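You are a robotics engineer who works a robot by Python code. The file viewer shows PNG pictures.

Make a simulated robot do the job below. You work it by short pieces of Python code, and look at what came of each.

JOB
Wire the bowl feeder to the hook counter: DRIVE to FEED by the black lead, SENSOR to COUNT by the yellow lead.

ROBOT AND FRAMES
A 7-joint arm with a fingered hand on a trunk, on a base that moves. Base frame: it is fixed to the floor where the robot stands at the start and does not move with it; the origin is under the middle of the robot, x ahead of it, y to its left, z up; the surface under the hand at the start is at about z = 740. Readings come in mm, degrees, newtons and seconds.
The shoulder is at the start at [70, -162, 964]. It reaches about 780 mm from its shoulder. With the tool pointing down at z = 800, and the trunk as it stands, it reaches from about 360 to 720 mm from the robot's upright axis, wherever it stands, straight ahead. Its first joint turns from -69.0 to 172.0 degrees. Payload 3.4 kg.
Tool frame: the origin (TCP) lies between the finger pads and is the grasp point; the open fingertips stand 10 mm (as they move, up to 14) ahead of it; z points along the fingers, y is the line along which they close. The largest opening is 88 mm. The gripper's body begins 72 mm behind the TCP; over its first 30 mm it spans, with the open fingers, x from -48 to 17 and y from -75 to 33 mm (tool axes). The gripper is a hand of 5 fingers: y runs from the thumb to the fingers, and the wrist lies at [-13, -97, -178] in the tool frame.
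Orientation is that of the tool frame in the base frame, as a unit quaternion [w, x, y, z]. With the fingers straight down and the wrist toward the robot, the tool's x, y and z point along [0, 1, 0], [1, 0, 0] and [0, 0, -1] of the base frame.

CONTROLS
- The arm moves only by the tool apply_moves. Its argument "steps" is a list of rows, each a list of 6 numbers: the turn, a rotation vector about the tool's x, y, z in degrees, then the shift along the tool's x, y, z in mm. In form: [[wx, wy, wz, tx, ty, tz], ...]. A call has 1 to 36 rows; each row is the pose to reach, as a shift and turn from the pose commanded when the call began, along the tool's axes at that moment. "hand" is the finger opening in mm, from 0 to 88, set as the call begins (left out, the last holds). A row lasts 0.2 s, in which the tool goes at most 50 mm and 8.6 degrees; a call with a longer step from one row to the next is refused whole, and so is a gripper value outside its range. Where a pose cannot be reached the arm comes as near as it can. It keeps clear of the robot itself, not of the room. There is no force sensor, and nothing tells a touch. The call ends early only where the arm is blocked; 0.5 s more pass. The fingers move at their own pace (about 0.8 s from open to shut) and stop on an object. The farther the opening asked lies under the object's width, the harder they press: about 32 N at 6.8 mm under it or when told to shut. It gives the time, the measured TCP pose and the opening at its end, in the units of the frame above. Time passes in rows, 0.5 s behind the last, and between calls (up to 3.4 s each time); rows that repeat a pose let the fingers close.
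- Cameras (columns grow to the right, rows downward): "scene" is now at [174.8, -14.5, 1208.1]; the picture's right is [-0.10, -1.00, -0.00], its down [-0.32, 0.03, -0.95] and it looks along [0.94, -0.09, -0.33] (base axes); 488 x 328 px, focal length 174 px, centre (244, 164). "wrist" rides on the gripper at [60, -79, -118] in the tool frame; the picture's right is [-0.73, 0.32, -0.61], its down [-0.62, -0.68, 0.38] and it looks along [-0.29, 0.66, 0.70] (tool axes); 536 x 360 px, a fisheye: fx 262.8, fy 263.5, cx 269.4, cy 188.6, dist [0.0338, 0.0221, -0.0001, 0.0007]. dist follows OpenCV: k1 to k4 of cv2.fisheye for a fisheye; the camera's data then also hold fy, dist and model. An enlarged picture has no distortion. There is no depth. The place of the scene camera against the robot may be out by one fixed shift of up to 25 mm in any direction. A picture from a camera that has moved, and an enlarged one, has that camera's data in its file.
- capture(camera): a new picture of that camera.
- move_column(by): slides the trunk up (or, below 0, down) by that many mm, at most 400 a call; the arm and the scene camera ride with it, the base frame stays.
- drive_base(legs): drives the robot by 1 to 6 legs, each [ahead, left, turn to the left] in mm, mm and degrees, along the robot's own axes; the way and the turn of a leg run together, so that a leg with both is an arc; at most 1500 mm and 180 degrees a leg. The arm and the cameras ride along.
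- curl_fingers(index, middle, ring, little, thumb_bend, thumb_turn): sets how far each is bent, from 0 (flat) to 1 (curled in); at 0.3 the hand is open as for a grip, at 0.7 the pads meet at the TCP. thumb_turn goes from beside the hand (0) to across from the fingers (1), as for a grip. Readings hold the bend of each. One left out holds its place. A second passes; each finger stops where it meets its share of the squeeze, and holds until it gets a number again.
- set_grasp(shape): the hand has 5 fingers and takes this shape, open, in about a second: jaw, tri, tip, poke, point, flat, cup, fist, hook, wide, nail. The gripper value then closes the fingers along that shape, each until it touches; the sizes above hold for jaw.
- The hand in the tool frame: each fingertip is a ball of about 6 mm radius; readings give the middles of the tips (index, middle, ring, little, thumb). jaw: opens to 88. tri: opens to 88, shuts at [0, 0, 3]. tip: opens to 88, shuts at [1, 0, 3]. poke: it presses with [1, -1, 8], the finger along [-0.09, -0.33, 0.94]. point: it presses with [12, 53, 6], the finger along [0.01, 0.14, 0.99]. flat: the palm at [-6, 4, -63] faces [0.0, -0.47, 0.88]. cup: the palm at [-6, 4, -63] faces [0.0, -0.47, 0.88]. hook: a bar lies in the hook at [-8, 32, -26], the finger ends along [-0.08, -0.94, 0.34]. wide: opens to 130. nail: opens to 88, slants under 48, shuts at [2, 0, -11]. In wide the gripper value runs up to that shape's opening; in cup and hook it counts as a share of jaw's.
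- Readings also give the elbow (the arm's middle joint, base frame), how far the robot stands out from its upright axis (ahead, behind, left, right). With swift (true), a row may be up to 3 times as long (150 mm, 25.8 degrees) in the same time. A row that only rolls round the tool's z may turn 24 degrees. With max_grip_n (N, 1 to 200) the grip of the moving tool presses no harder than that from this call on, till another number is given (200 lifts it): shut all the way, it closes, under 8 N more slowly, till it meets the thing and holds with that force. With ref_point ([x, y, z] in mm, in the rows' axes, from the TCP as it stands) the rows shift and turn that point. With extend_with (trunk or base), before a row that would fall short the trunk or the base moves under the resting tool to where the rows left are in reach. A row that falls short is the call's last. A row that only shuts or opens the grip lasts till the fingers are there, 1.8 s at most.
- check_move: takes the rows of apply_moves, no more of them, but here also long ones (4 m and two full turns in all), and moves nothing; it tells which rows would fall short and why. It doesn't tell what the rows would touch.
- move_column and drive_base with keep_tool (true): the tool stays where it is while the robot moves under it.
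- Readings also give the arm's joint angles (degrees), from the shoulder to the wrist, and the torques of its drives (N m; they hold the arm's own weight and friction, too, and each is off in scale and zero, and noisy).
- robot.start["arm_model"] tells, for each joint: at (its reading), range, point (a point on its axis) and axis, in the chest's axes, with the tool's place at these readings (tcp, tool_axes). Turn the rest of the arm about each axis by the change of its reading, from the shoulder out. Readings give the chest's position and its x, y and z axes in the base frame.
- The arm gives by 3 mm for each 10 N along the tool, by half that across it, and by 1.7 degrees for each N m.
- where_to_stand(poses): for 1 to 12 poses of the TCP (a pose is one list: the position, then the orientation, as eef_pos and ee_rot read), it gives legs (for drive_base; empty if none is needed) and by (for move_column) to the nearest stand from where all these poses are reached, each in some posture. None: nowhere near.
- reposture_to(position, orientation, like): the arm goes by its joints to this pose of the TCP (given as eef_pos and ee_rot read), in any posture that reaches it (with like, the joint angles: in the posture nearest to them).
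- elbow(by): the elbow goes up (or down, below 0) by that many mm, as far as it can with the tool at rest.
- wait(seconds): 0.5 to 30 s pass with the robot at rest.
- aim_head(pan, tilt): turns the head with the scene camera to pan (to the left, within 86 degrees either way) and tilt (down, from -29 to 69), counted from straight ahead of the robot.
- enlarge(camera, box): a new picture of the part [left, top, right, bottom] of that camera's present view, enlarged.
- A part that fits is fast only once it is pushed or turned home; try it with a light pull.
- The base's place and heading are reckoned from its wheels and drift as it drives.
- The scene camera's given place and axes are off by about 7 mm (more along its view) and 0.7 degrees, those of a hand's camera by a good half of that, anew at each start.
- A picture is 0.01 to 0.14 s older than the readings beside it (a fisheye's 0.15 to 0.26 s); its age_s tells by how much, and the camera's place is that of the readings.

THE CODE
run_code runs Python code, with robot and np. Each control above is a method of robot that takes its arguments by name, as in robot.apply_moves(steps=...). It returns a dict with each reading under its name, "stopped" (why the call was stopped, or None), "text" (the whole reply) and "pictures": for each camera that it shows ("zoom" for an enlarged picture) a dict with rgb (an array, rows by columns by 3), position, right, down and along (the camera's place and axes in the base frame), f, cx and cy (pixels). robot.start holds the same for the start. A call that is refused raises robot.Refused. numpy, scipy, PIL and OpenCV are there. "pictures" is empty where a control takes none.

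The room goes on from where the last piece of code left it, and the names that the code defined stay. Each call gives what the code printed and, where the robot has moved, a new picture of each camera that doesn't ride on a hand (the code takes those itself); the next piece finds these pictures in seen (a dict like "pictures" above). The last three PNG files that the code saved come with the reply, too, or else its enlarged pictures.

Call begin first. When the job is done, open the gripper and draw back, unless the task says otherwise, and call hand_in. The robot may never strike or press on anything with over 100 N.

Request:
begin()

```text
The code runs in /workdir/runs/start0.
time: 0.0
eef_pos: [513.1, -194.2, 1038.2]
ee_rot: [-0.001, 0.707, 0.707, 0.001]
gripper_width: 87.4
shape: jaw
bend: [0.3, 0.3, 0.3, 0.3, 0.3, 0.97]
fingertips: [[4.6, 49.4, 2.3], [-9.0, 50.1, 2.6], [-22.6, 50.0, -0.7], [-36.0, 47.4, -15.5], [-0.5, -49.2, 1.0]]
joint angles: [137.2, 47.3, -106.3, 94.6, 96.3, -80.8, 45.8]
joint torques: [7.63, -5.92, 5.3, -1.82, -0.35, 0.3, 0.08]
elbow: [232.6, -370.5, 1129.1]
trunk travel left (down, up): [-450.0, 490.0]
robot x, y, heading: [0.8, 2.4, 0.2]
stands out: [577.0, 261.0, 261.0, 444.0]
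chest position: [-0.5, -1.7, 963.3]
chest axes: [[1.0, 0.0, -0.0006], [0.0, 1.0, 0.0018], [0.0006, -0.0018, 1.0]]
head pan, tilt: [-5.7, 19.0]
at 0 s; pictures: scene
```

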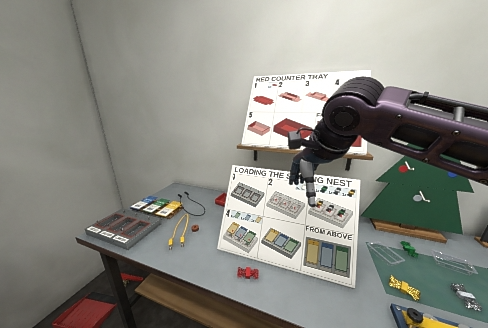

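```python
print(robot.start.keys())
print(robot.start.get('arm_model'))
r=robot.enlarge(camera='scene',box=[70,170,230,280])
print(r['text'])
r=robot.capture(camera='wrist')
from PIL import Image
Image.fromarray(r['pictures']['wrist']['rgb']).save('w.png')
r=robot.enlarge(camera='scene',box=[70,170,230,280])
Image.fromarray(r['pictures']['zoom']['rgb']).save('z.png')
print({k:v for k,v in r['pictures']['zoom'].items() if k!='rgb'})
```

```text
dict_keys(['stopped', 'text', 'time', 'eef_pos', 'ee_rot', 'gripper_width', 'shape', 'bend', 'fingertips', 'joint angles', 'joint torques', 'elbow', 'trunk travel left (down, up)', 'robot x, y, heading', 'stands out', 'chest position', 'chest axes', 'head pan, tilt', 'pictures', 'arm_model'])
{'at': [137.24, 47.32, -106.32, 94.62, 96.25, -80.81, 45.79], 'range': [[-66.0, 170.0], [-23.0, 147.0], [-147.0, 147.0], [2.0, 144.0], [-164.0, 164.0], [-81.0, 81.0], [-172.0, 172.0]], 'point': [[69.4, -93.4, 0.2], [69.4, -159.9, 0.3], [112.0, -228.0, 46.6], [231.0, -368.2, 163.9], [299.6, -328.4, 202.7], [414.3, -202.7, 253.3], [447.4, -202.8, 209.4]], 'axis': [[0.0, -1.0, 0.0018], [0.7346, -0.0012, -0.6785], [0.46, -0.7342, 0.4993], [-0.5649, 0.1919, 0.8025], [0.6458, 0.7082, 0.2852], [0.5721, -0.6963, 0.4334], [0.6022, -0.0022, -0.7983]], 'slides': [False, False, False, False, False, False, False], 'tcp': [511.2, -190.6, 75.5], 'tool_axes': [[0.0001, 1.0, -0.0026], [1.0, -0.0001, 0.0005], [0.0005, -0.0026, -1.0]]}
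2.98 times; it has an f, cx and cy of its own
{'position': array([ 174.8,  -14.5, 1208.1]), 'right': array([-0.0989, -0.9951, -0.0017]), 'down': array([-0.3245,  0.0339, -0.9453]), 'along': array([ 0.9407, -0.0929, -0.3263]), 'f': 518.4, 'cx': 524.3, 'cy': -17.9, 'age_s': 0.049}
at 0 s; pictures: w.png, z.png
```

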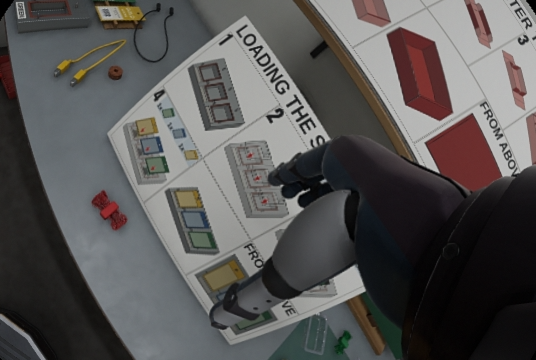

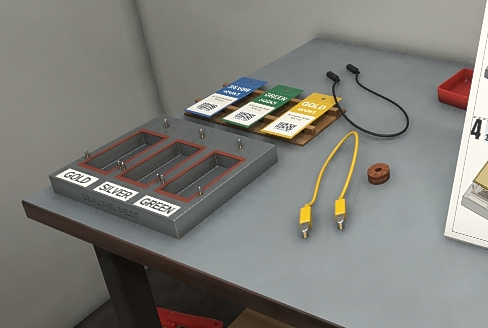

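```python
from PIL import Image
import cv2
def save(p,name,scale=1):
    im=Image.fromarray(p['rgb'])
    if scale!=1: im=im.resize((int(im.width*scale),int(im.height*scale)),Image.LANCZOS)
    im.save(name)
pics={}
for nm,pan,tilt in [('a',-50,25),('b',-85,20),('c',65,20)]:
    r=robot.aim_head(pan=pan,tilt=tilt)
    p=r['pictures'].get('scene') or robot.capture(camera='scene')['pictures']['scene']
    pics[nm]=p
    save(p,nm+'.png',2)
```

```text
at 6 s; pictures: scene, a.png, b.png, c.png
```

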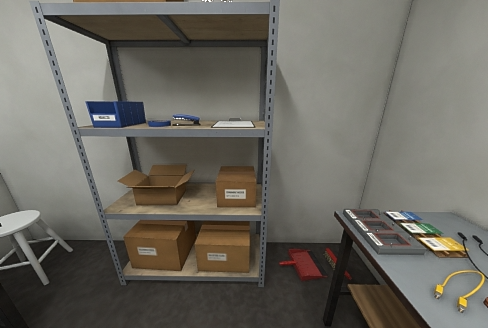

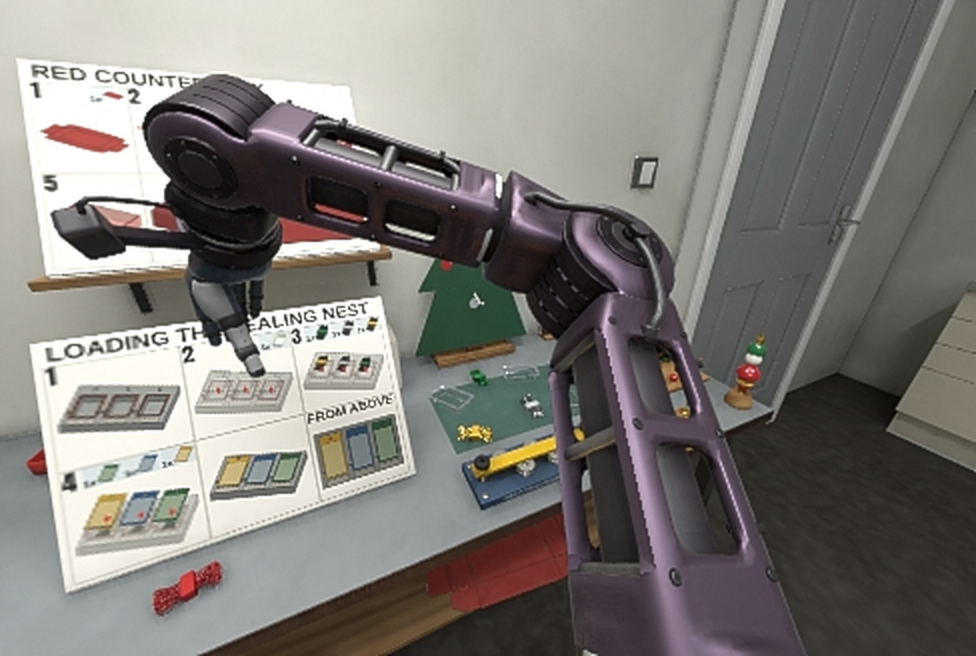

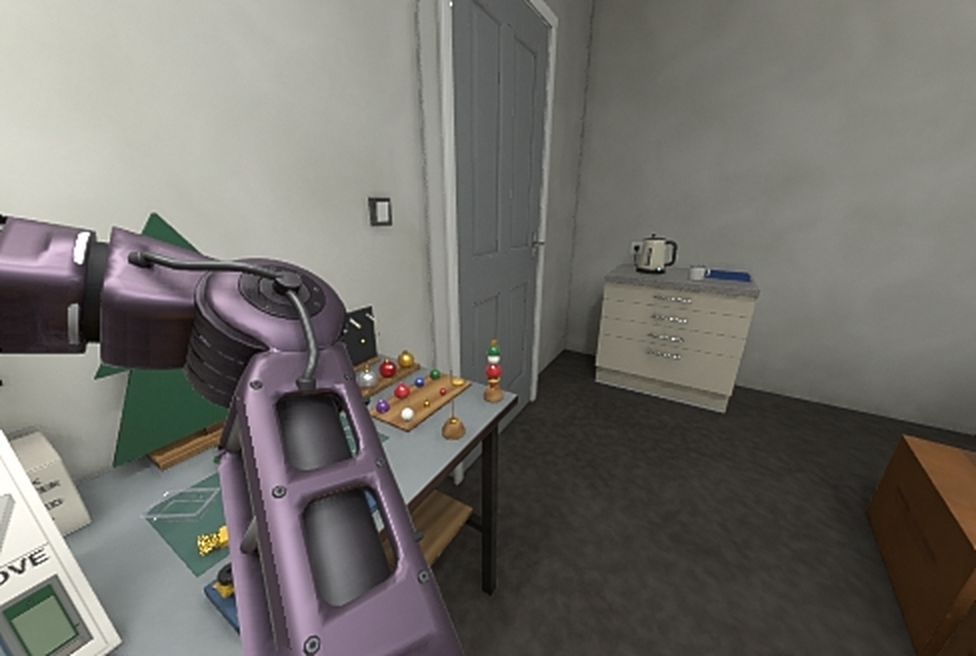

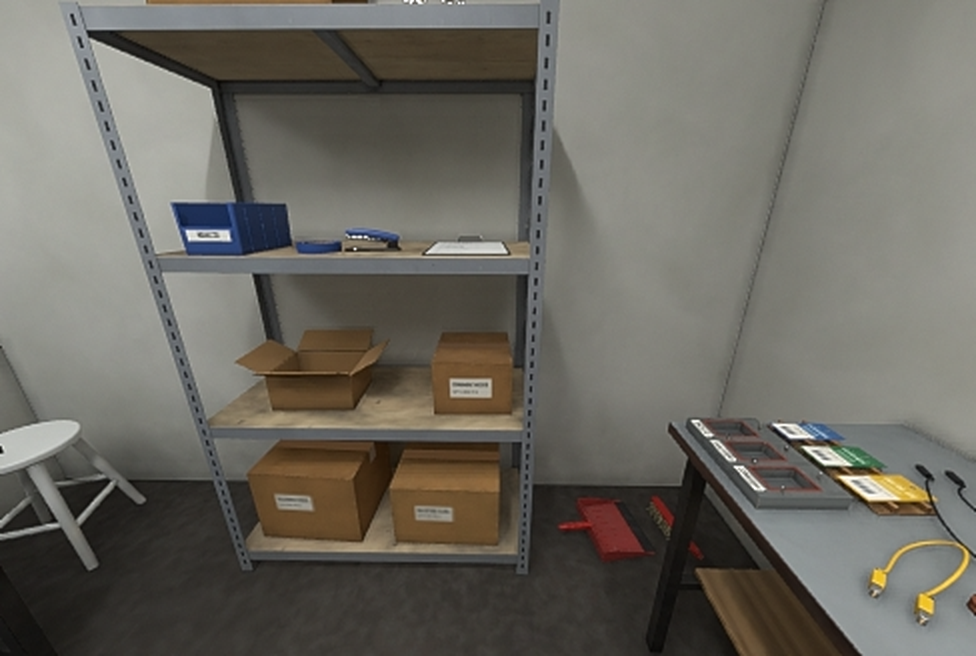

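```python
r=robot.enlarge(camera='scene',box=[0,0,488,328])
r=robot.aim_head(pan=-85,tilt=20)
r=robot.enlarge(camera='scene',box=[0,200,80,280])
save(r['pictures']['zoom'],'a.png',1.5)
r=robot.move_column(by=380)
print(r['text'])
r=robot.aim_head(pan=0,tilt=45)
save(r['pictures']['scene'],'b.png',2)
r=robot.capture(camera='wrist')
save(r['pictures']['wrist'],'c.png',2)
```

```text
time: 13.6
eef_pos: [512.0, -194.9, 1416.8]
ee_rot: [-0.001, 0.707, 0.707, 0.0]
gripper_width: 87.4
shape: jaw
bend: [0.3, 0.3, 0.3, 0.3, 0.3, 0.97]
fingertips: [[4.6, 49.4, 2.3], [-9.0, 50.1, 2.6], [-22.6, 50.0, -0.7], [-36.0, 47.4, -15.5], [-0.5, -49.2, 1.0]]
joint angles: [137.4, 47.3, -106.5, 94.7, 96.4, -80.7, 45.8]
joint torques: [7.82, -6.41, 5.57, -2.29, -0.24, 0.25, 0.07]
elbow: [228.5, -368.5, 1508.6]
trunk travel left (down, up): [-830.0, 110.0]
robot x, y, heading: [0.8, 2.4, 0.2]
stands out: [576.0, 261.0, 261.0, 445.0]
chest position: [0.2, -2.9, 1342.9]
chest axes: [[1.0, 0.0, -0.0005], [0.0, 1.0, 0.0018], [0.0005, -0.0018, 1.0]]
head pan, tilt: [-85.0, 20.0]
Traceback (most recent call last):
  File "code3", line 8, in <module>
    save(r['pictures']['scene'],'b.png',2)
         ~~~~~~~~~~~~~^^^^^^^^^
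KeyError: 'scene'
at 16 s; pictures: scene, a.png
```

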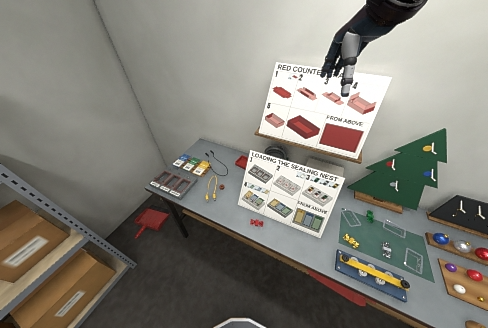

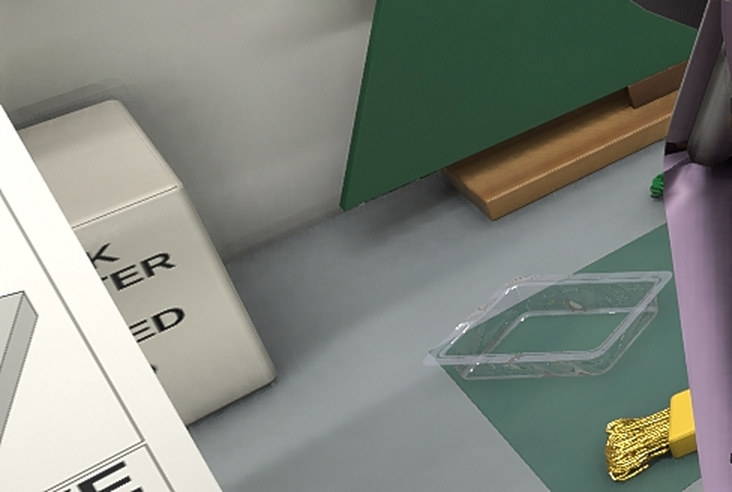

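```python
def zoom(box,name,cam='scene',scale=2):
    r=robot.enlarge(camera=cam,box=box); p=r['pictures']['zoom']; save(p,name,scale); return p
def cap(cam,name=None,scale=2):
    p=robot.capture(camera=cam)['pictures'][cam]
    if name: save(p,name,scale)
    return p
s0=cap('scene')
z1=zoom([220,130,360,245],'a.png')
z2=zoom([145,135,255,215],'b.png')
w1=cap('wrist','c.png')
for p in (s0,z1,w1): print({k:v for k,v in p.items() if k!='rgb'})
```

```text
{'position': array([ 155.9,   -2.8, 1535.2]), 'right': array([-6.0e-04, -1.0e+00, -1.8e-03]), 'down': array([-0.706 ,  0.0017, -0.7083]), 'along': array([ 0.7083,  0.0009, -0.706 ]), 'f': 173.9, 'cx': 244.0, 'cy': 164.0, 'age_s': 0.03}
{'position': array([ 155.9,   -2.8, 1535.2]), 'right': array([-6.0e-04, -1.0e+00, -1.8e-03]), 'down': array([-0.706 ,  0.0017, -0.7083]), 'along': array([ 0.7083,  0.0009, -0.706 ]), 'f': 495.9, 'cx': 112.8, 'cy': 97.0, 'age_s': 0.03}
{'position': array([ 434. , -134.8, 1535.7]), 'right': array([ 0.3243, -0.7275,  0.6047]), 'down': array([-0.6815, -0.623 , -0.3841]), 'along': array([ 0.6561, -0.2874, -0.6978]), 'f': 262.8, 'cx': 269.4, 'cy': 188.6, 'fy': 263.5, 'dist': array([ 0.0338,  0.0221, -0.0001,  0.0007]), 'model': 'fisheye', 'age_s': 0.245}
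at 16 s; pictures: a.png, b.png, c.png
```

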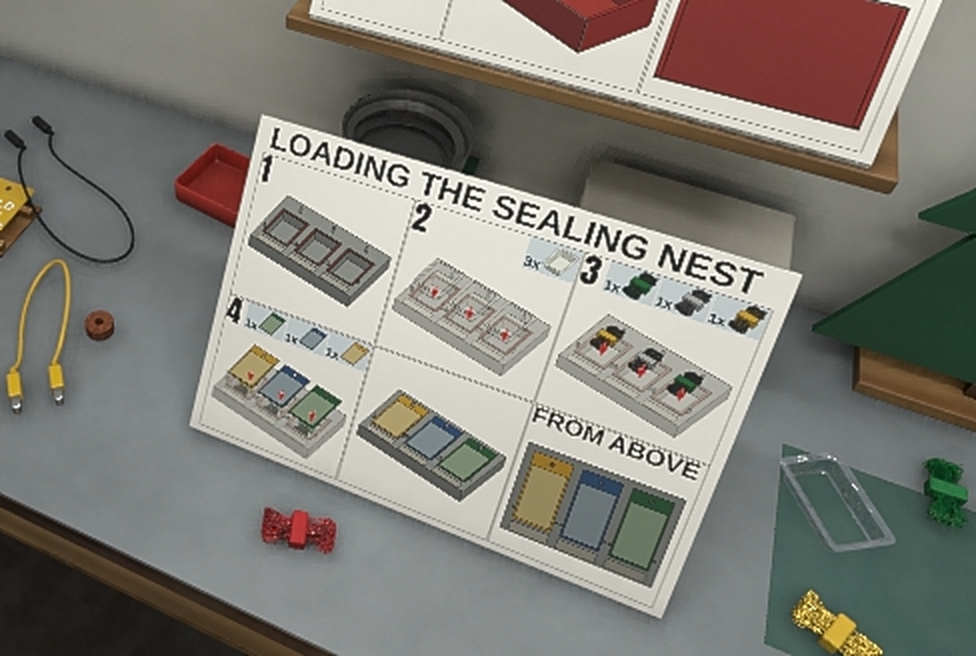

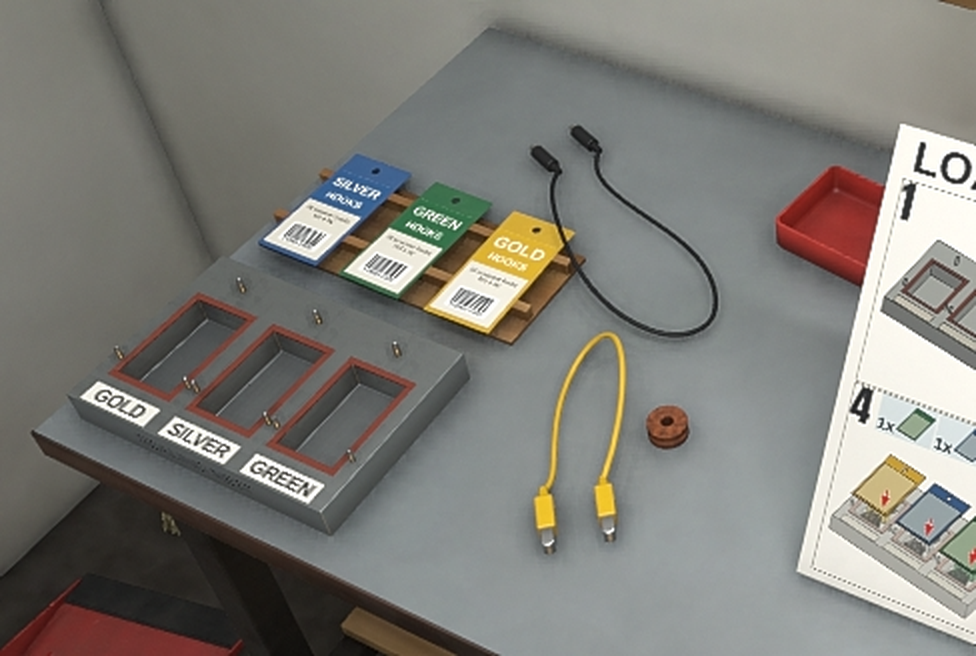

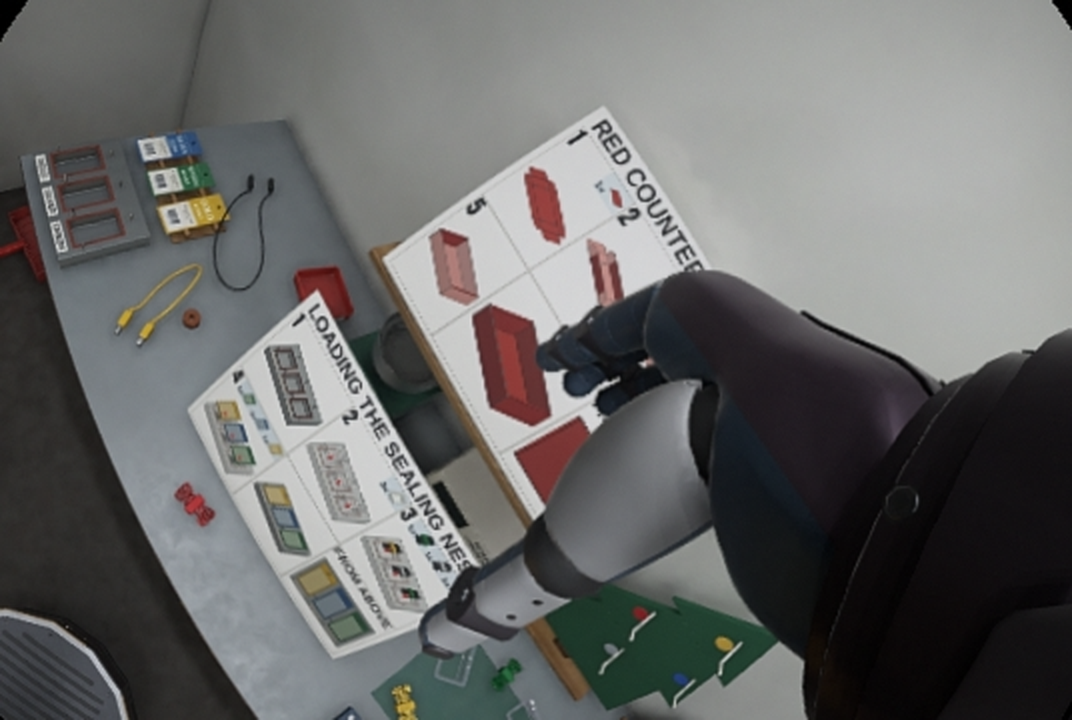

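```python
from scipy.spatial.transform import Rotation as R
def ray(p,u,v):
    if p.get('model')=='fisheye':
        K=np.array([[p['f'],0,p['cx']],[0,p['fy'],p['cy']],[0,0,1.]])
        x,y=cv2.fisheye.undistortPoints(np.array([[[u,v]]],float),K,np.array(p['dist'],float))[0,0]
    else:
        x=(u-p['cx'])/p['f']; y=(v-p['cy'])/p.get('fy',p['f'])
    d=x*np.array(p['right'])+y*np.array(p['down'])+np.array(p['along'])
    return np.array(p['position'],float),d/np.linalg.norm(d)
def onz(p,u,v,z=740,s=1):
    o,d=ray(p,u/s,v/s); return o+d*(z-o[2])/d[2]
def tri(obs):
    A=np.zeros((3,3));b=np.zeros(3);rs=[]
    for p,u,v in obs:
        o,d=ray(p,u,v); M=np.eye(3)-np.outer(d,d);A+=M;b+=M@o;rs.append((o,M))
    x=np.linalg.solve(A,b)
    return x,[round(float(np.linalg.norm(M@(x-o))),1) for o,M in rs]
def proj(p,X):
    X=np.array(X,float)-p['position']
    c=np.array([X@p['right'],X@p['down'],X@p['along']])
    if p.get('model')=='fisheye':
        r=np.hypot(c[0],c[1]);th=np.arctan2(r,c[2]);k=p['dist']
        td=th*(1+k[0]*th**2+k[1]*th**4+k[2]*th**6+k[3]*th**8)
        return np.array([p['cx']+p['f']*td*c[0]/max(r,1e-9),p['cy']+p['fy']*td*c[1]/max(r,1e-9)])
    return np.array([p['cx']+p['f']*c[0]/c[2],p['cy']+p.get('fy',p['f'])*c[1]/c[2]])
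np.set_printoptions(precision=1,suppress=True)
print(z1['rgb'].shape,z2['rgb'].shape)
for n,u,v in [('poster BL',191,427),('poster BR',661,617),('bow',298,530),('yel1',14,390),('yel2',57,382),('edge',0,497),('edge2',290,655),('tree',856,392)]:
    print(n,onz(z1,u,v,s=2))
for n,u,v in [('corner FL',32,433),('corner BL',490,28),('edge',470,655),('back',880,140),('y1',545,512),('y2',605,500),('k1',545,157),('k2',585,138),('bobbin',668,432),('posterBL',797,572)]:
    print(n,onz(z2,u,v,s=2))
p0=robot.start['pictures']['scene']
print('TL',tri([(z1,262/2,115/2),(p0,232,165),(w1,318/2,290/2)]))
print('BL',tri([(z1,191/2,427/2),(p0,218,250),(w1,188/2,410/2)]))
print('BR',tri([(z1,661/2,617/2),(p0,354,288),(w1,333/2,657/2)]))
print('TR',tri([(z1,802/2,274/2),(p0,360,180)]))
print('shelfL',tri([(z1,288/2,18/2),(p0,240,147),(w1,370/2,252/2)]))
print('shelfR',tri([(z1,896/2,182/2),(p0,373,155)]))
```

```text
(328, 488, 3) (328, 488, 3)
poster BL [650.4  30.2 740. ]
poster BR [ 476.6 -347.5  740. ]
bow [550.2 -62.9 740. ]
yel1 [690.9 199.  740. ]
yel2 [699.9 159.3 740. ]
edge [580.9 194.6 740. ]
edge2 [447.8 -51.4 740. ]
tree [ 687.2 -597.3  740. ]
corner FL [762.7 566.5 740. ]
corner BL [1230.2  330.9  740. ]
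edge [593.1 229.9 740. ]
back [1071.2  -28.3  740. ]
y1 [696.8 199.7 740. ]
y2 [706.2 161.  740. ]
k1 [1050.2  252.8  740. ]
k2 [1074.4  222.4  740. ]
bobbin [762.7 124.  740. ]
posterBL [650.9  31.5 740. ]
TL (array([823.8, -36. , 975.7]), [6.5, 6.8, 7.4])
BL (array([685.7,  30.4, 692.7]), [5.3, 4.4, 4.2])
BR (array([ 499. , -368.6,  698.8]), [5.7, 4.0, 2.8])
TR (array([ 623.9, -417.5,  987.2]), [1.8, 1.8])
shelfL (array([ 874.4,  -62.8, 1038.4]), [7.1, 4.7, 2.6])
shelfR (array([ 645.5, -461. , 1059.3]), [2.3, 2.3])
at 16 s; pictures: none, as the robot has not moved
```

```python
r=robot.drive_base(legs=[[0,0,-27],[0,620,0]])
print(r['text'])
r=robot.aim_head(pan=-30,tilt=45)
s1=cap('scene','a.png')
```

```text
time: 20.8
eef_pos: [648.5, 144.7, 1418.2]
ee_rot: [-0.001, 0.858, 0.514, 0.0]
gripper_width: 87.4
shape: jaw
bend: [0.3, 0.3, 0.3, 0.3, 0.3, 0.97]
fingertips: [[4.6, 49.4, 2.3], [-9.0, 50.1, 2.6], [-22.6, 50.0, -0.7], [-36.0, 47.4, -15.5], [-0.5, -49.2, 1.0]]
joint angles: [137.4, 47.2, -106.5, 94.5, 96.4, -80.7, 45.8]
joint torques: [7.42, -4.92, 5.39, -1.45, -0.34, 0.31, 0.07]
elbow: [318.8, 122.2, 1508.3]
trunk travel left (down, up): [-830.0, 110.0]
robot x, y, heading: [289.8, 555.7, -28.3]
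stands out: [577.0, 261.0, 261.0, 443.0]
chest position: [288.9, 556.0, 1343.5]
chest axes: [[0.8813, -0.4725, -0.0006], [0.4725, 0.8813, 0.0011], [0.0001, -0.0013, 1.0]]
head pan, tilt: [0.0, 44.9]
at 22 s; pictures: scene, a.png
```

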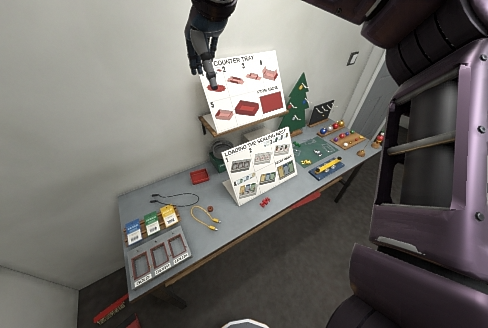

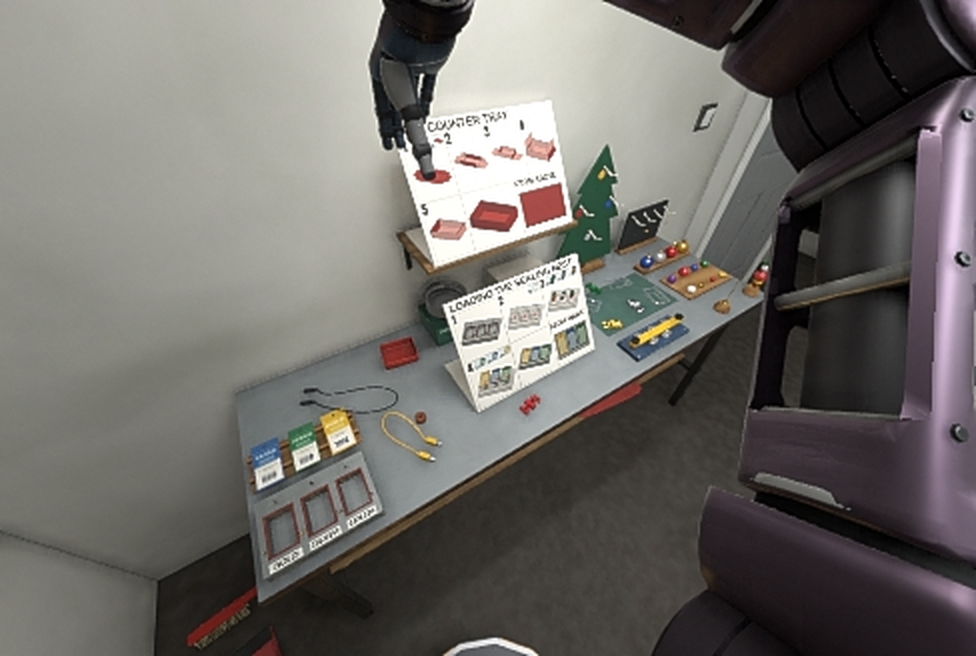

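```python
z3=zoom([190,115,310,215],'a.png')
z4=zoom([140,175,230,240],'b.png')
w2=cap('wrist','c.png')
```

```text
at 22 s; pictures: a.png, b.png, c.png
```

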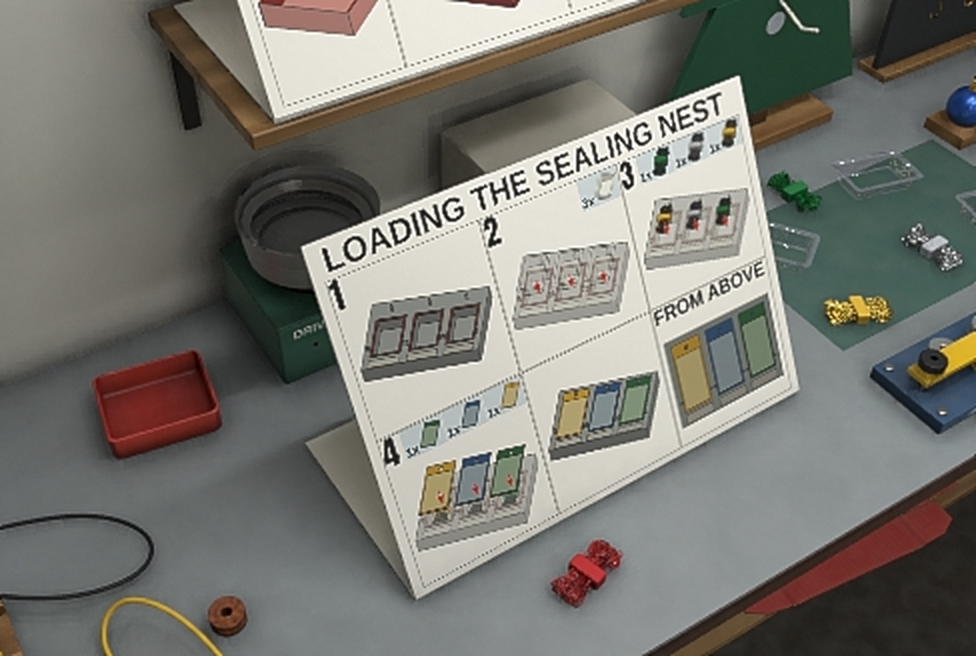

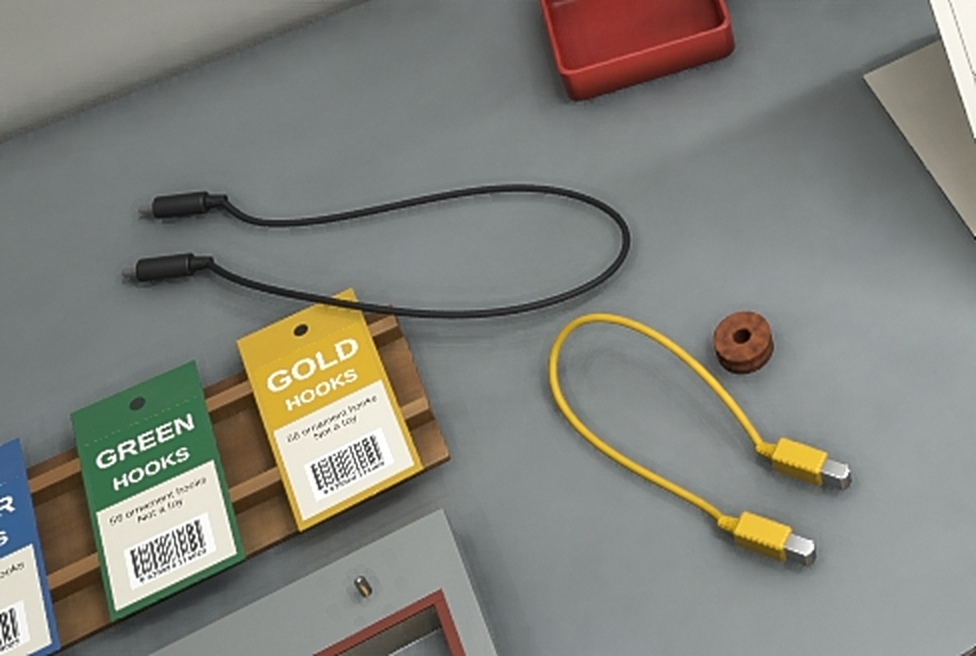

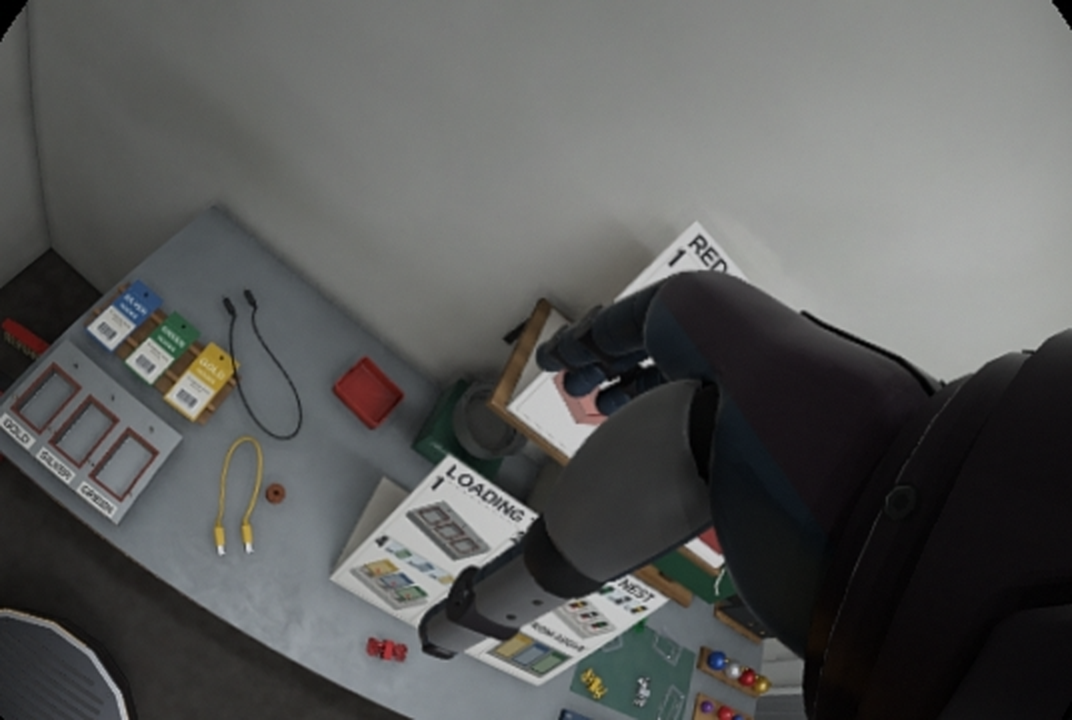

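```python
TH=np.radians(-27.0)
Rb=R.from_euler('z',TH).as_matrix()   # bench->base
def B(x): return Rb.T@np.array(x,float)     # base->bench
def W(x): return Rb@np.array(x,float)       # bench->base
S={}
def upd(r):
    for k in r:
        if k not in('pictures','text'): S[k]=r[k]
    return r
def q2R(q): return R.from_quat([q[1],q[2],q[3],q[0]]).as_matrix()
def R2q(M):
    q=R.from_matrix(M).as_quat(); return [float(q[3]),float(q[0]),float(q[1]),float(q[2])]
def pose(): return np.array(S['eef_pos'],float),q2R(S['ee_rot'])
def show(r=None):
    p,M=pose()
    with np.printoptions(precision=2):
        print('t',S['time'],'tcp(bench)',B(p).round(1),'x',Rb.T@M[:,0],'y',Rb.T@M[:,1],'z',Rb.T@M[:,2],'w',S['gripper_width'],'stopped',S.get('stopped'))
    print('  joints',S['joint angles'],'elbow',B(S['elbow']),'robot',B(list(S['robot x, y, heading'][:2])+[0])[:2],S['robot x, y, heading'][2],'chest z',S['chest position'][2])
def rows_to(p1,M1,step=40,astep=7,p0=None,M0=None,n=None):
    if p0 is None: p0,M0=pose()
    d=M0.T@(np.array(p1)-p0); rv=R.from_matrix(M0.T@M1).as_rotvec(degrees=True)
    if n is None: n=max(1,int(np.ceil(max(np.linalg.norm(d)/step,np.linalg.norm(rv)/astep))))
    return [[float(a) for a in list(rv*i/n)+list(d*i/n)] for i in range(1,n+1)]
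def frame(x=None,y=None,z=None):
    # tool axes given in bench frame -> base rotation matrix (z has priority, then the other)
    z=np.array(z,float);z/=np.linalg.norm(z)
    if x is not None:
        x=np.array(x,float);x-=z*(x@z);x/=np.linalg.norm(x);y=np.cross(z,x)
    else:
        y=np.array(y,float);y-=z*(y@z);y/=np.linalg.norm(y);x=np.cross(y,z)
    return Rb@np.c_[x,y,z]
def chk(pb,M):
    rows=rows_to(W(pb),M,n=8); r=robot.check_move(steps=rows); print(r['text']); return r
def go(pb,M=None,step=40,astep=7,**kw):
    if M is None: M=pose()[1]
    rows=rows_to(W(pb),M,step,astep)
    if len(rows)>36: raise Exception('too long')
    r=upd(robot.apply_moves(steps=rows,**kw)); 
    if r['stopped']: print('STOPPED',r['stopped'])
    return r
r=upd(robot.move_column(by=-250)); show()
for yaw in (0,-30,-60,-90):
    a=np.radians(yaw)
    M=frame(y=[np.cos(a),np.sin(a),0],z=[0,0,-1])
    print(yaw); chk([640,480,1050],M)
```

```text
t 25.7 tcp(bench) [ 513.   423.9 1168.7] x [0.02 1.   0.  ] y [ 1.   -0.02 -0.  ] z [-0.  0. -1.] w 87.4 stopped None
  joints [137.1, 47.3, -106.3, 94.7, 96.2, -80.7, 45.9] elbow [ 227.4  252.9 1259.3] robot [  5.9 626.7] -28.3 chest z 1095.5
0
every row is in reach
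fingertips at the last pose, as now bent (base frame): [[833.0, 120.0, 1048.0], [827.0, 107.0, 1047.0], [821.0, 95.0, 1050.0], [813.0, 84.0, 1066.0], [742.0, 161.0, 1049.0]]
-30
every row is in reach
fingertips at the last pose, as now bent (base frame): [[818.0, 99.0, 1048.0], [807.0, 91.0, 1047.0], [795.0, 83.0, 1050.0], [783.0, 78.0, 1066.0], [760.0, 180.0, 1049.0]]
-60
every row is in reach
fingertips at the last pose, as now bent (base frame): [[795.0, 89.0, 1048.0], [781.0, 87.0, 1047.0], [767.0, 87.0, 1050.0], [754.0, 88.0, 1066.0], [784.0, 188.0, 1049.0]]
-90
would fall short: row 6, 7, 8 (row 6: joint 3, 6 at its end (1 is at the shoulder); short by 6.0 mm and 3.0 degrees; the last pose is in reach with the trunk moved by 150.0 mm; with extend_with the robot looks for a place from which the rows are in reach)
fingertips at the last pose, as now bent (base frame): [[769.0, 92.0, 1048.0], [756.0, 97.0, 1047.0], [744.0, 104.0, 1050.0], [733.0, 111.0, 1066.0], [810.0, 182.0, 1049.0]]
at 26 s; pictures: scene
```

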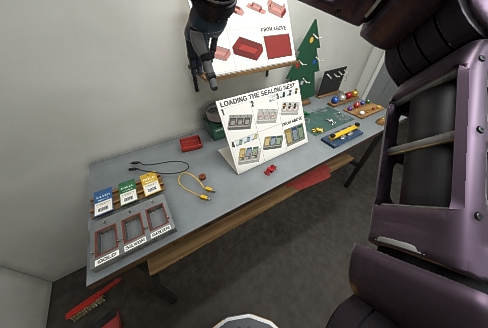

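```python
def yawM(yaw):
    a=np.radians(yaw); return frame(y=[np.cos(a),np.sin(a),0],z=[0,0,-1])
def wcap(name=None,scale=2):
    robot.wait(seconds=0.5)
    p=cap('wrist',name,scale); p['tcp']=pose(); return p
go([640,500,1050],yawM(-60)); show()
wa=wcap('a.png')
go([700,520,950],yawM(-65)); show()
wb=wcap('b.png')
```

```text
t 28.6 tcp(bench) [ 638.4  500.4 1050.8] x [0.87 0.5  0.  ] y [ 0.5  -0.87  0.  ] z [ 0.  0. -1.] w 87.6 stopped None
  joints [123.8, 1.4, -141.0, 52.3, 109.7, -81.3, 94.2] elbow [ 338.4  467.3 1247.1] robot [  5.9 626.7] -28.3 chest z 1094.0
t 30.2 tcp(bench) [674.2 511.2 991.4] x [ 0.89  0.46 -0.  ] y [ 0.46 -0.89  0.  ] z [ 0. -0. -1.] w 87.6 stopped None
  joints [109.3, -6.7, -144.5, 29.0, 111.4, -81.9, 88.8] elbow [ 368.3  511.2 1173.6] robot [  5.9 626.7] -28.3 chest z 1092.1
at 31 s; pictures: scene, a.png, b.png
```

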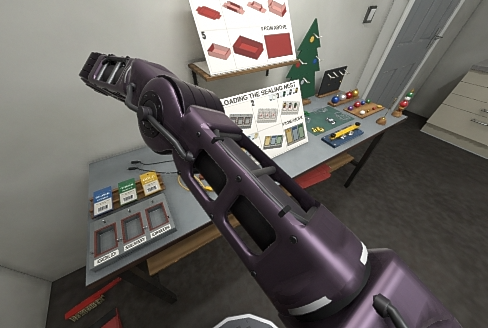

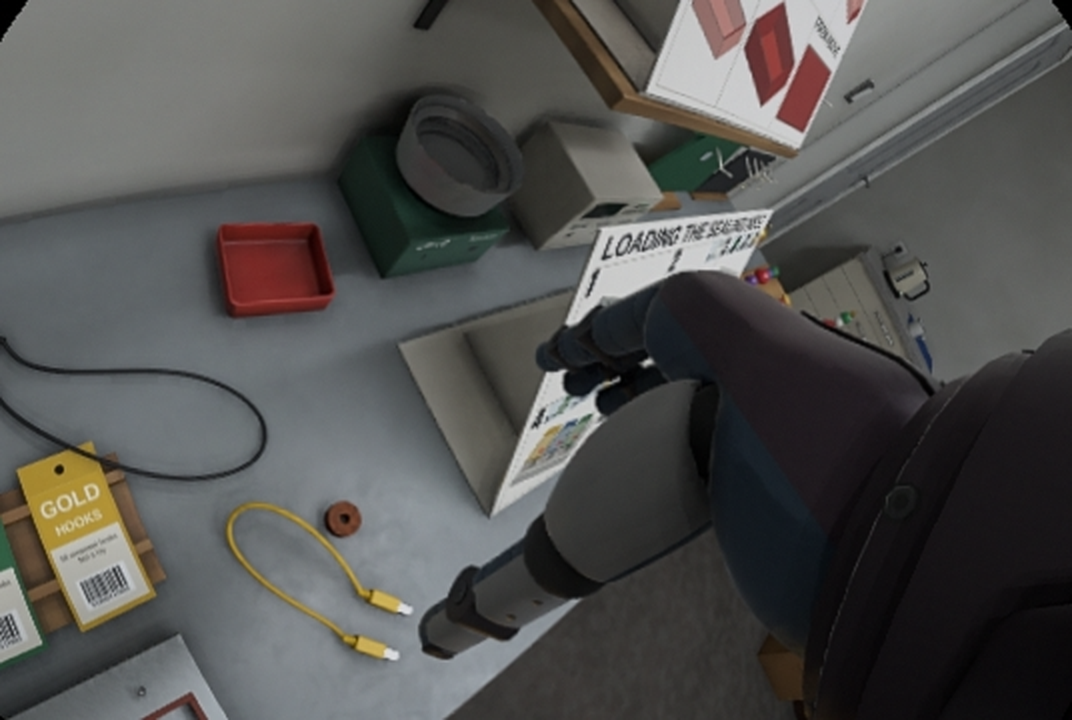

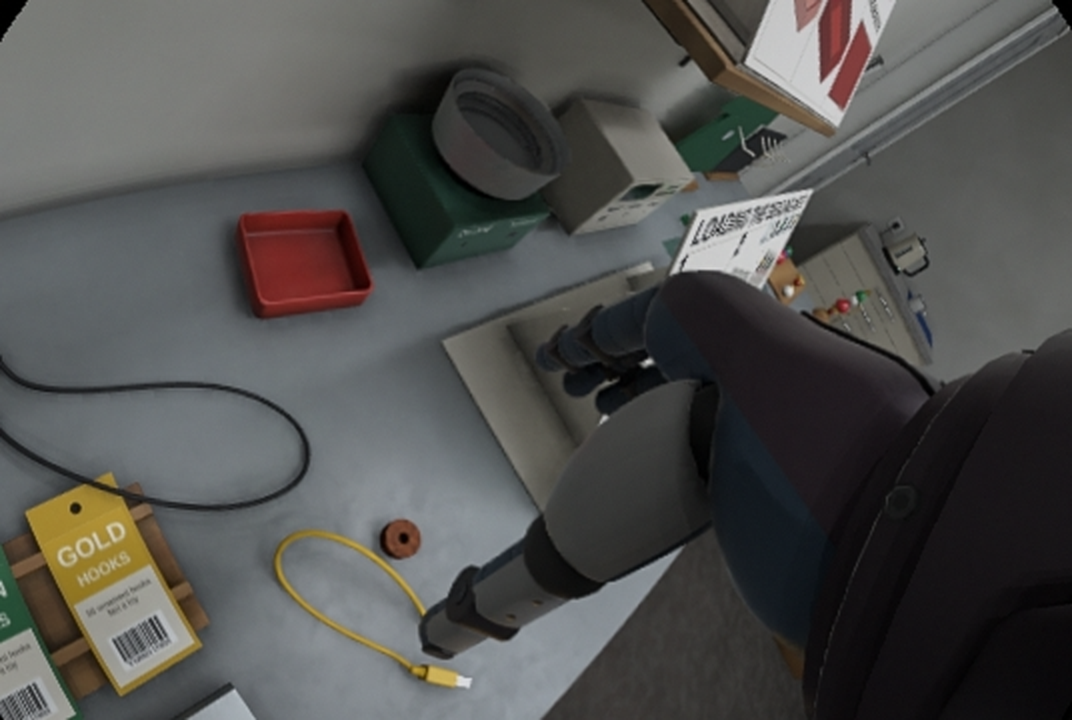

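```python
zb=zoom([190,40,360,160],'a.png',cam='wrist')
print({k:v for k,v in zb.items() if k!='rgb'})
def T(*obs,s=2):
    x,e=tri([(p,u/s,v/s) for p,u,v in obs]); return B(x),e
print('foot BL',T((wa,399,344),(wb,443,341),(w2,385,478),(z3,307,441)))
print('foot BL',T((wa,399,344),(wb,443,341),(w2,385,478)))
print('poster FL',T((wa,491,516),(w2,332,578)))
print('poster TL',T((wa,601,228),(wb,696,211),(w2,448,455)))
print('poster TR',T((wa,773,209),(wb,813,189),(w2,668,601)))
print('feeder FL bottom',T((wa,385,277),(wb,421,268),(z3,288,382)))
print('bobbin',T((wa,343,518),(wb,401,537),(w2,276,493)))
print('shelf FL',T((wa,614,108),(wb,716,82),(w2,489,406)))
print('shelf FR',T((wa,796,156),(wb,834,135)))
print('counter top FR',T((wa,664,197),(wb,693,178)))
print('counter top FL',T((wa,594,196),(wb,631,181)))
print('counter bot FL',T((wa,538,249),(wb,571,234)))
print('counter top BL',T((wa,551,121),(wb,582,98)))
```

```text
{'position': array([ 891.7,  229.5, 1108.6]), 'right': array([-0.7, -0.3,  0.6]), 'down': array([-0.6,  0.7, -0.4]), 'along': array([-0.3, -0.7, -0.7]), 'f': 724.5, 'cx': 248.9, 'cy': 541.9, 'age_s': 0.234}
foot BL (array([777.5, 324.2, 742.6]), [10.4, 7.9, 7.3, 24.6])
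foot BL (array([781.7, 316.2, 744. ]), [2.7, 0.2, 2.8])
poster FL (array([593.2, 312.9, 747.1]), [1.2, 1.2])
poster TL (array([ 739.4,  318.1, 1003.1]), [2.3, 1.0, 2.1])
poster TR (array([ 746.7,  -97.6, 1004.4]), [3.5, 1.0, 4.4])
feeder FL bottom (array([840. , 320.3, 760.8]), [13.2, 9.4, 22.4])
bobbin (array([654.8, 447.8, 750.5]), [2.3, 1.4, 3.5])
shelf FL (array([ 793.2,  318.3, 1056.2]), [1.7, 1.5, 0.2])
shelf FR (array([ 795.9, -136.3, 1063.3]), [1.7, 1.7])
counter top FR (array([ 868.6, -167.5,  851.3]), [1.8, 1.8])
counter top FL (array([870. ,  26.1, 848.6]), [3.7, 3.7])
counter bot FL (array([859.9,  45.9, 743.9]), [1.4, 1.4])
counter top BL (array([993.6,  28.7, 857. ]), [0.8, 0.8])
at 31 s; pictures: a.png
```

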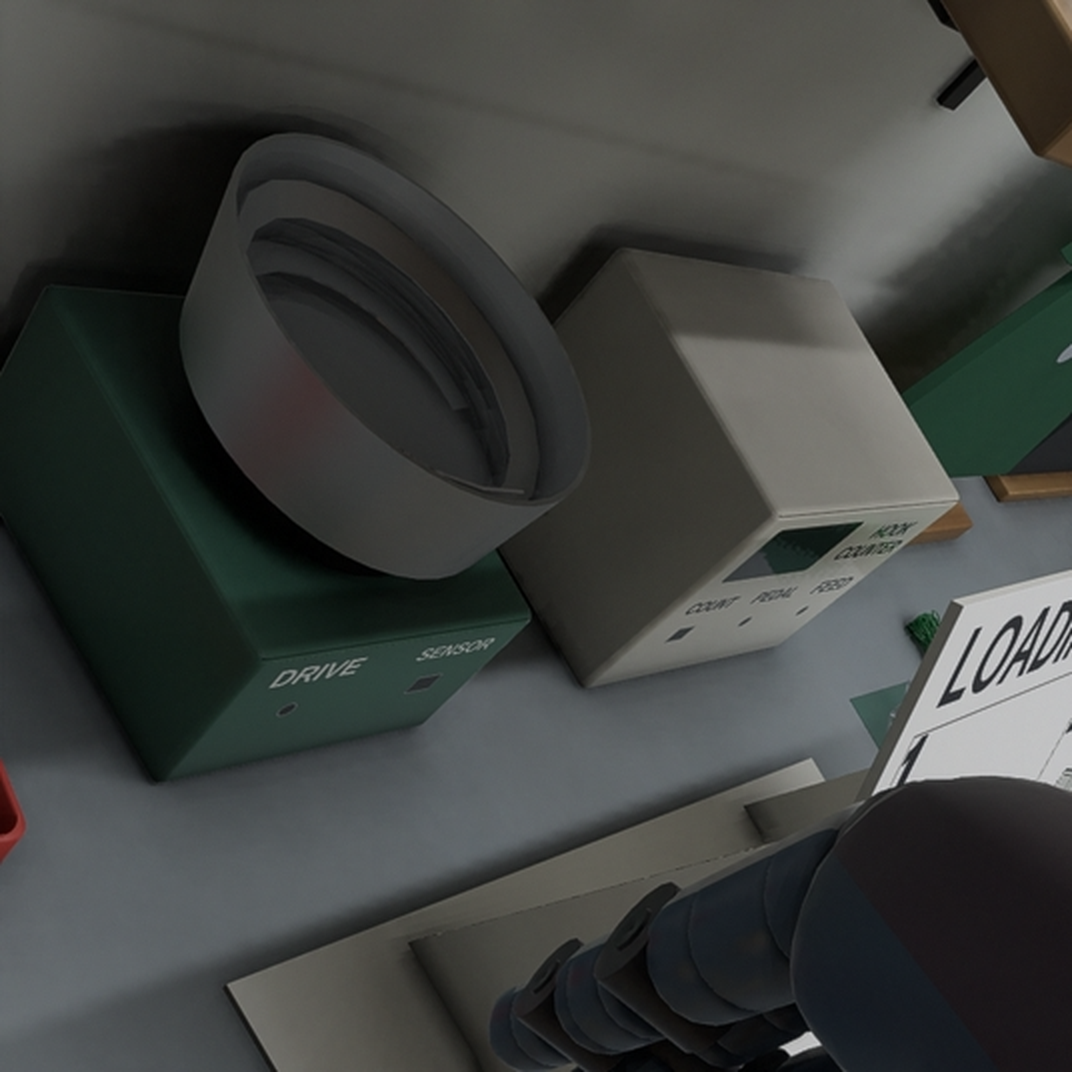

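```python
zl=zoom([100,230,260,360],'d.png',cam='wrist')
go([520,430,1150],yawM(0)); show()
r=upd(robot.aim_head(pan=85,tilt=25)); sA=cap('scene','a.png')
r=upd(robot.aim_head(pan=-85,tilt=30)); sB=cap('scene','b.png')
save(zl,'c.png',2)
r=upd(robot.aim_head(pan=0,tilt=35))
```

```text
t 33.6 tcp(bench) [ 517.8  430.9 1149. ] x [-0.  1. -0.] y [1.   0.   0.01] z [ 0.01 -0.   -1.  ] w 87.6 stopped None
  joints [146.9, 43.5, -124.8, 97.1, 102.7, -67.5, 45.6] elbow [ 209.9  268.4 1287.8] robot [  5.9 626.7] -28.3 chest z 1094.8
at 41 s; pictures: scene, a.png, b.png, c.png
```

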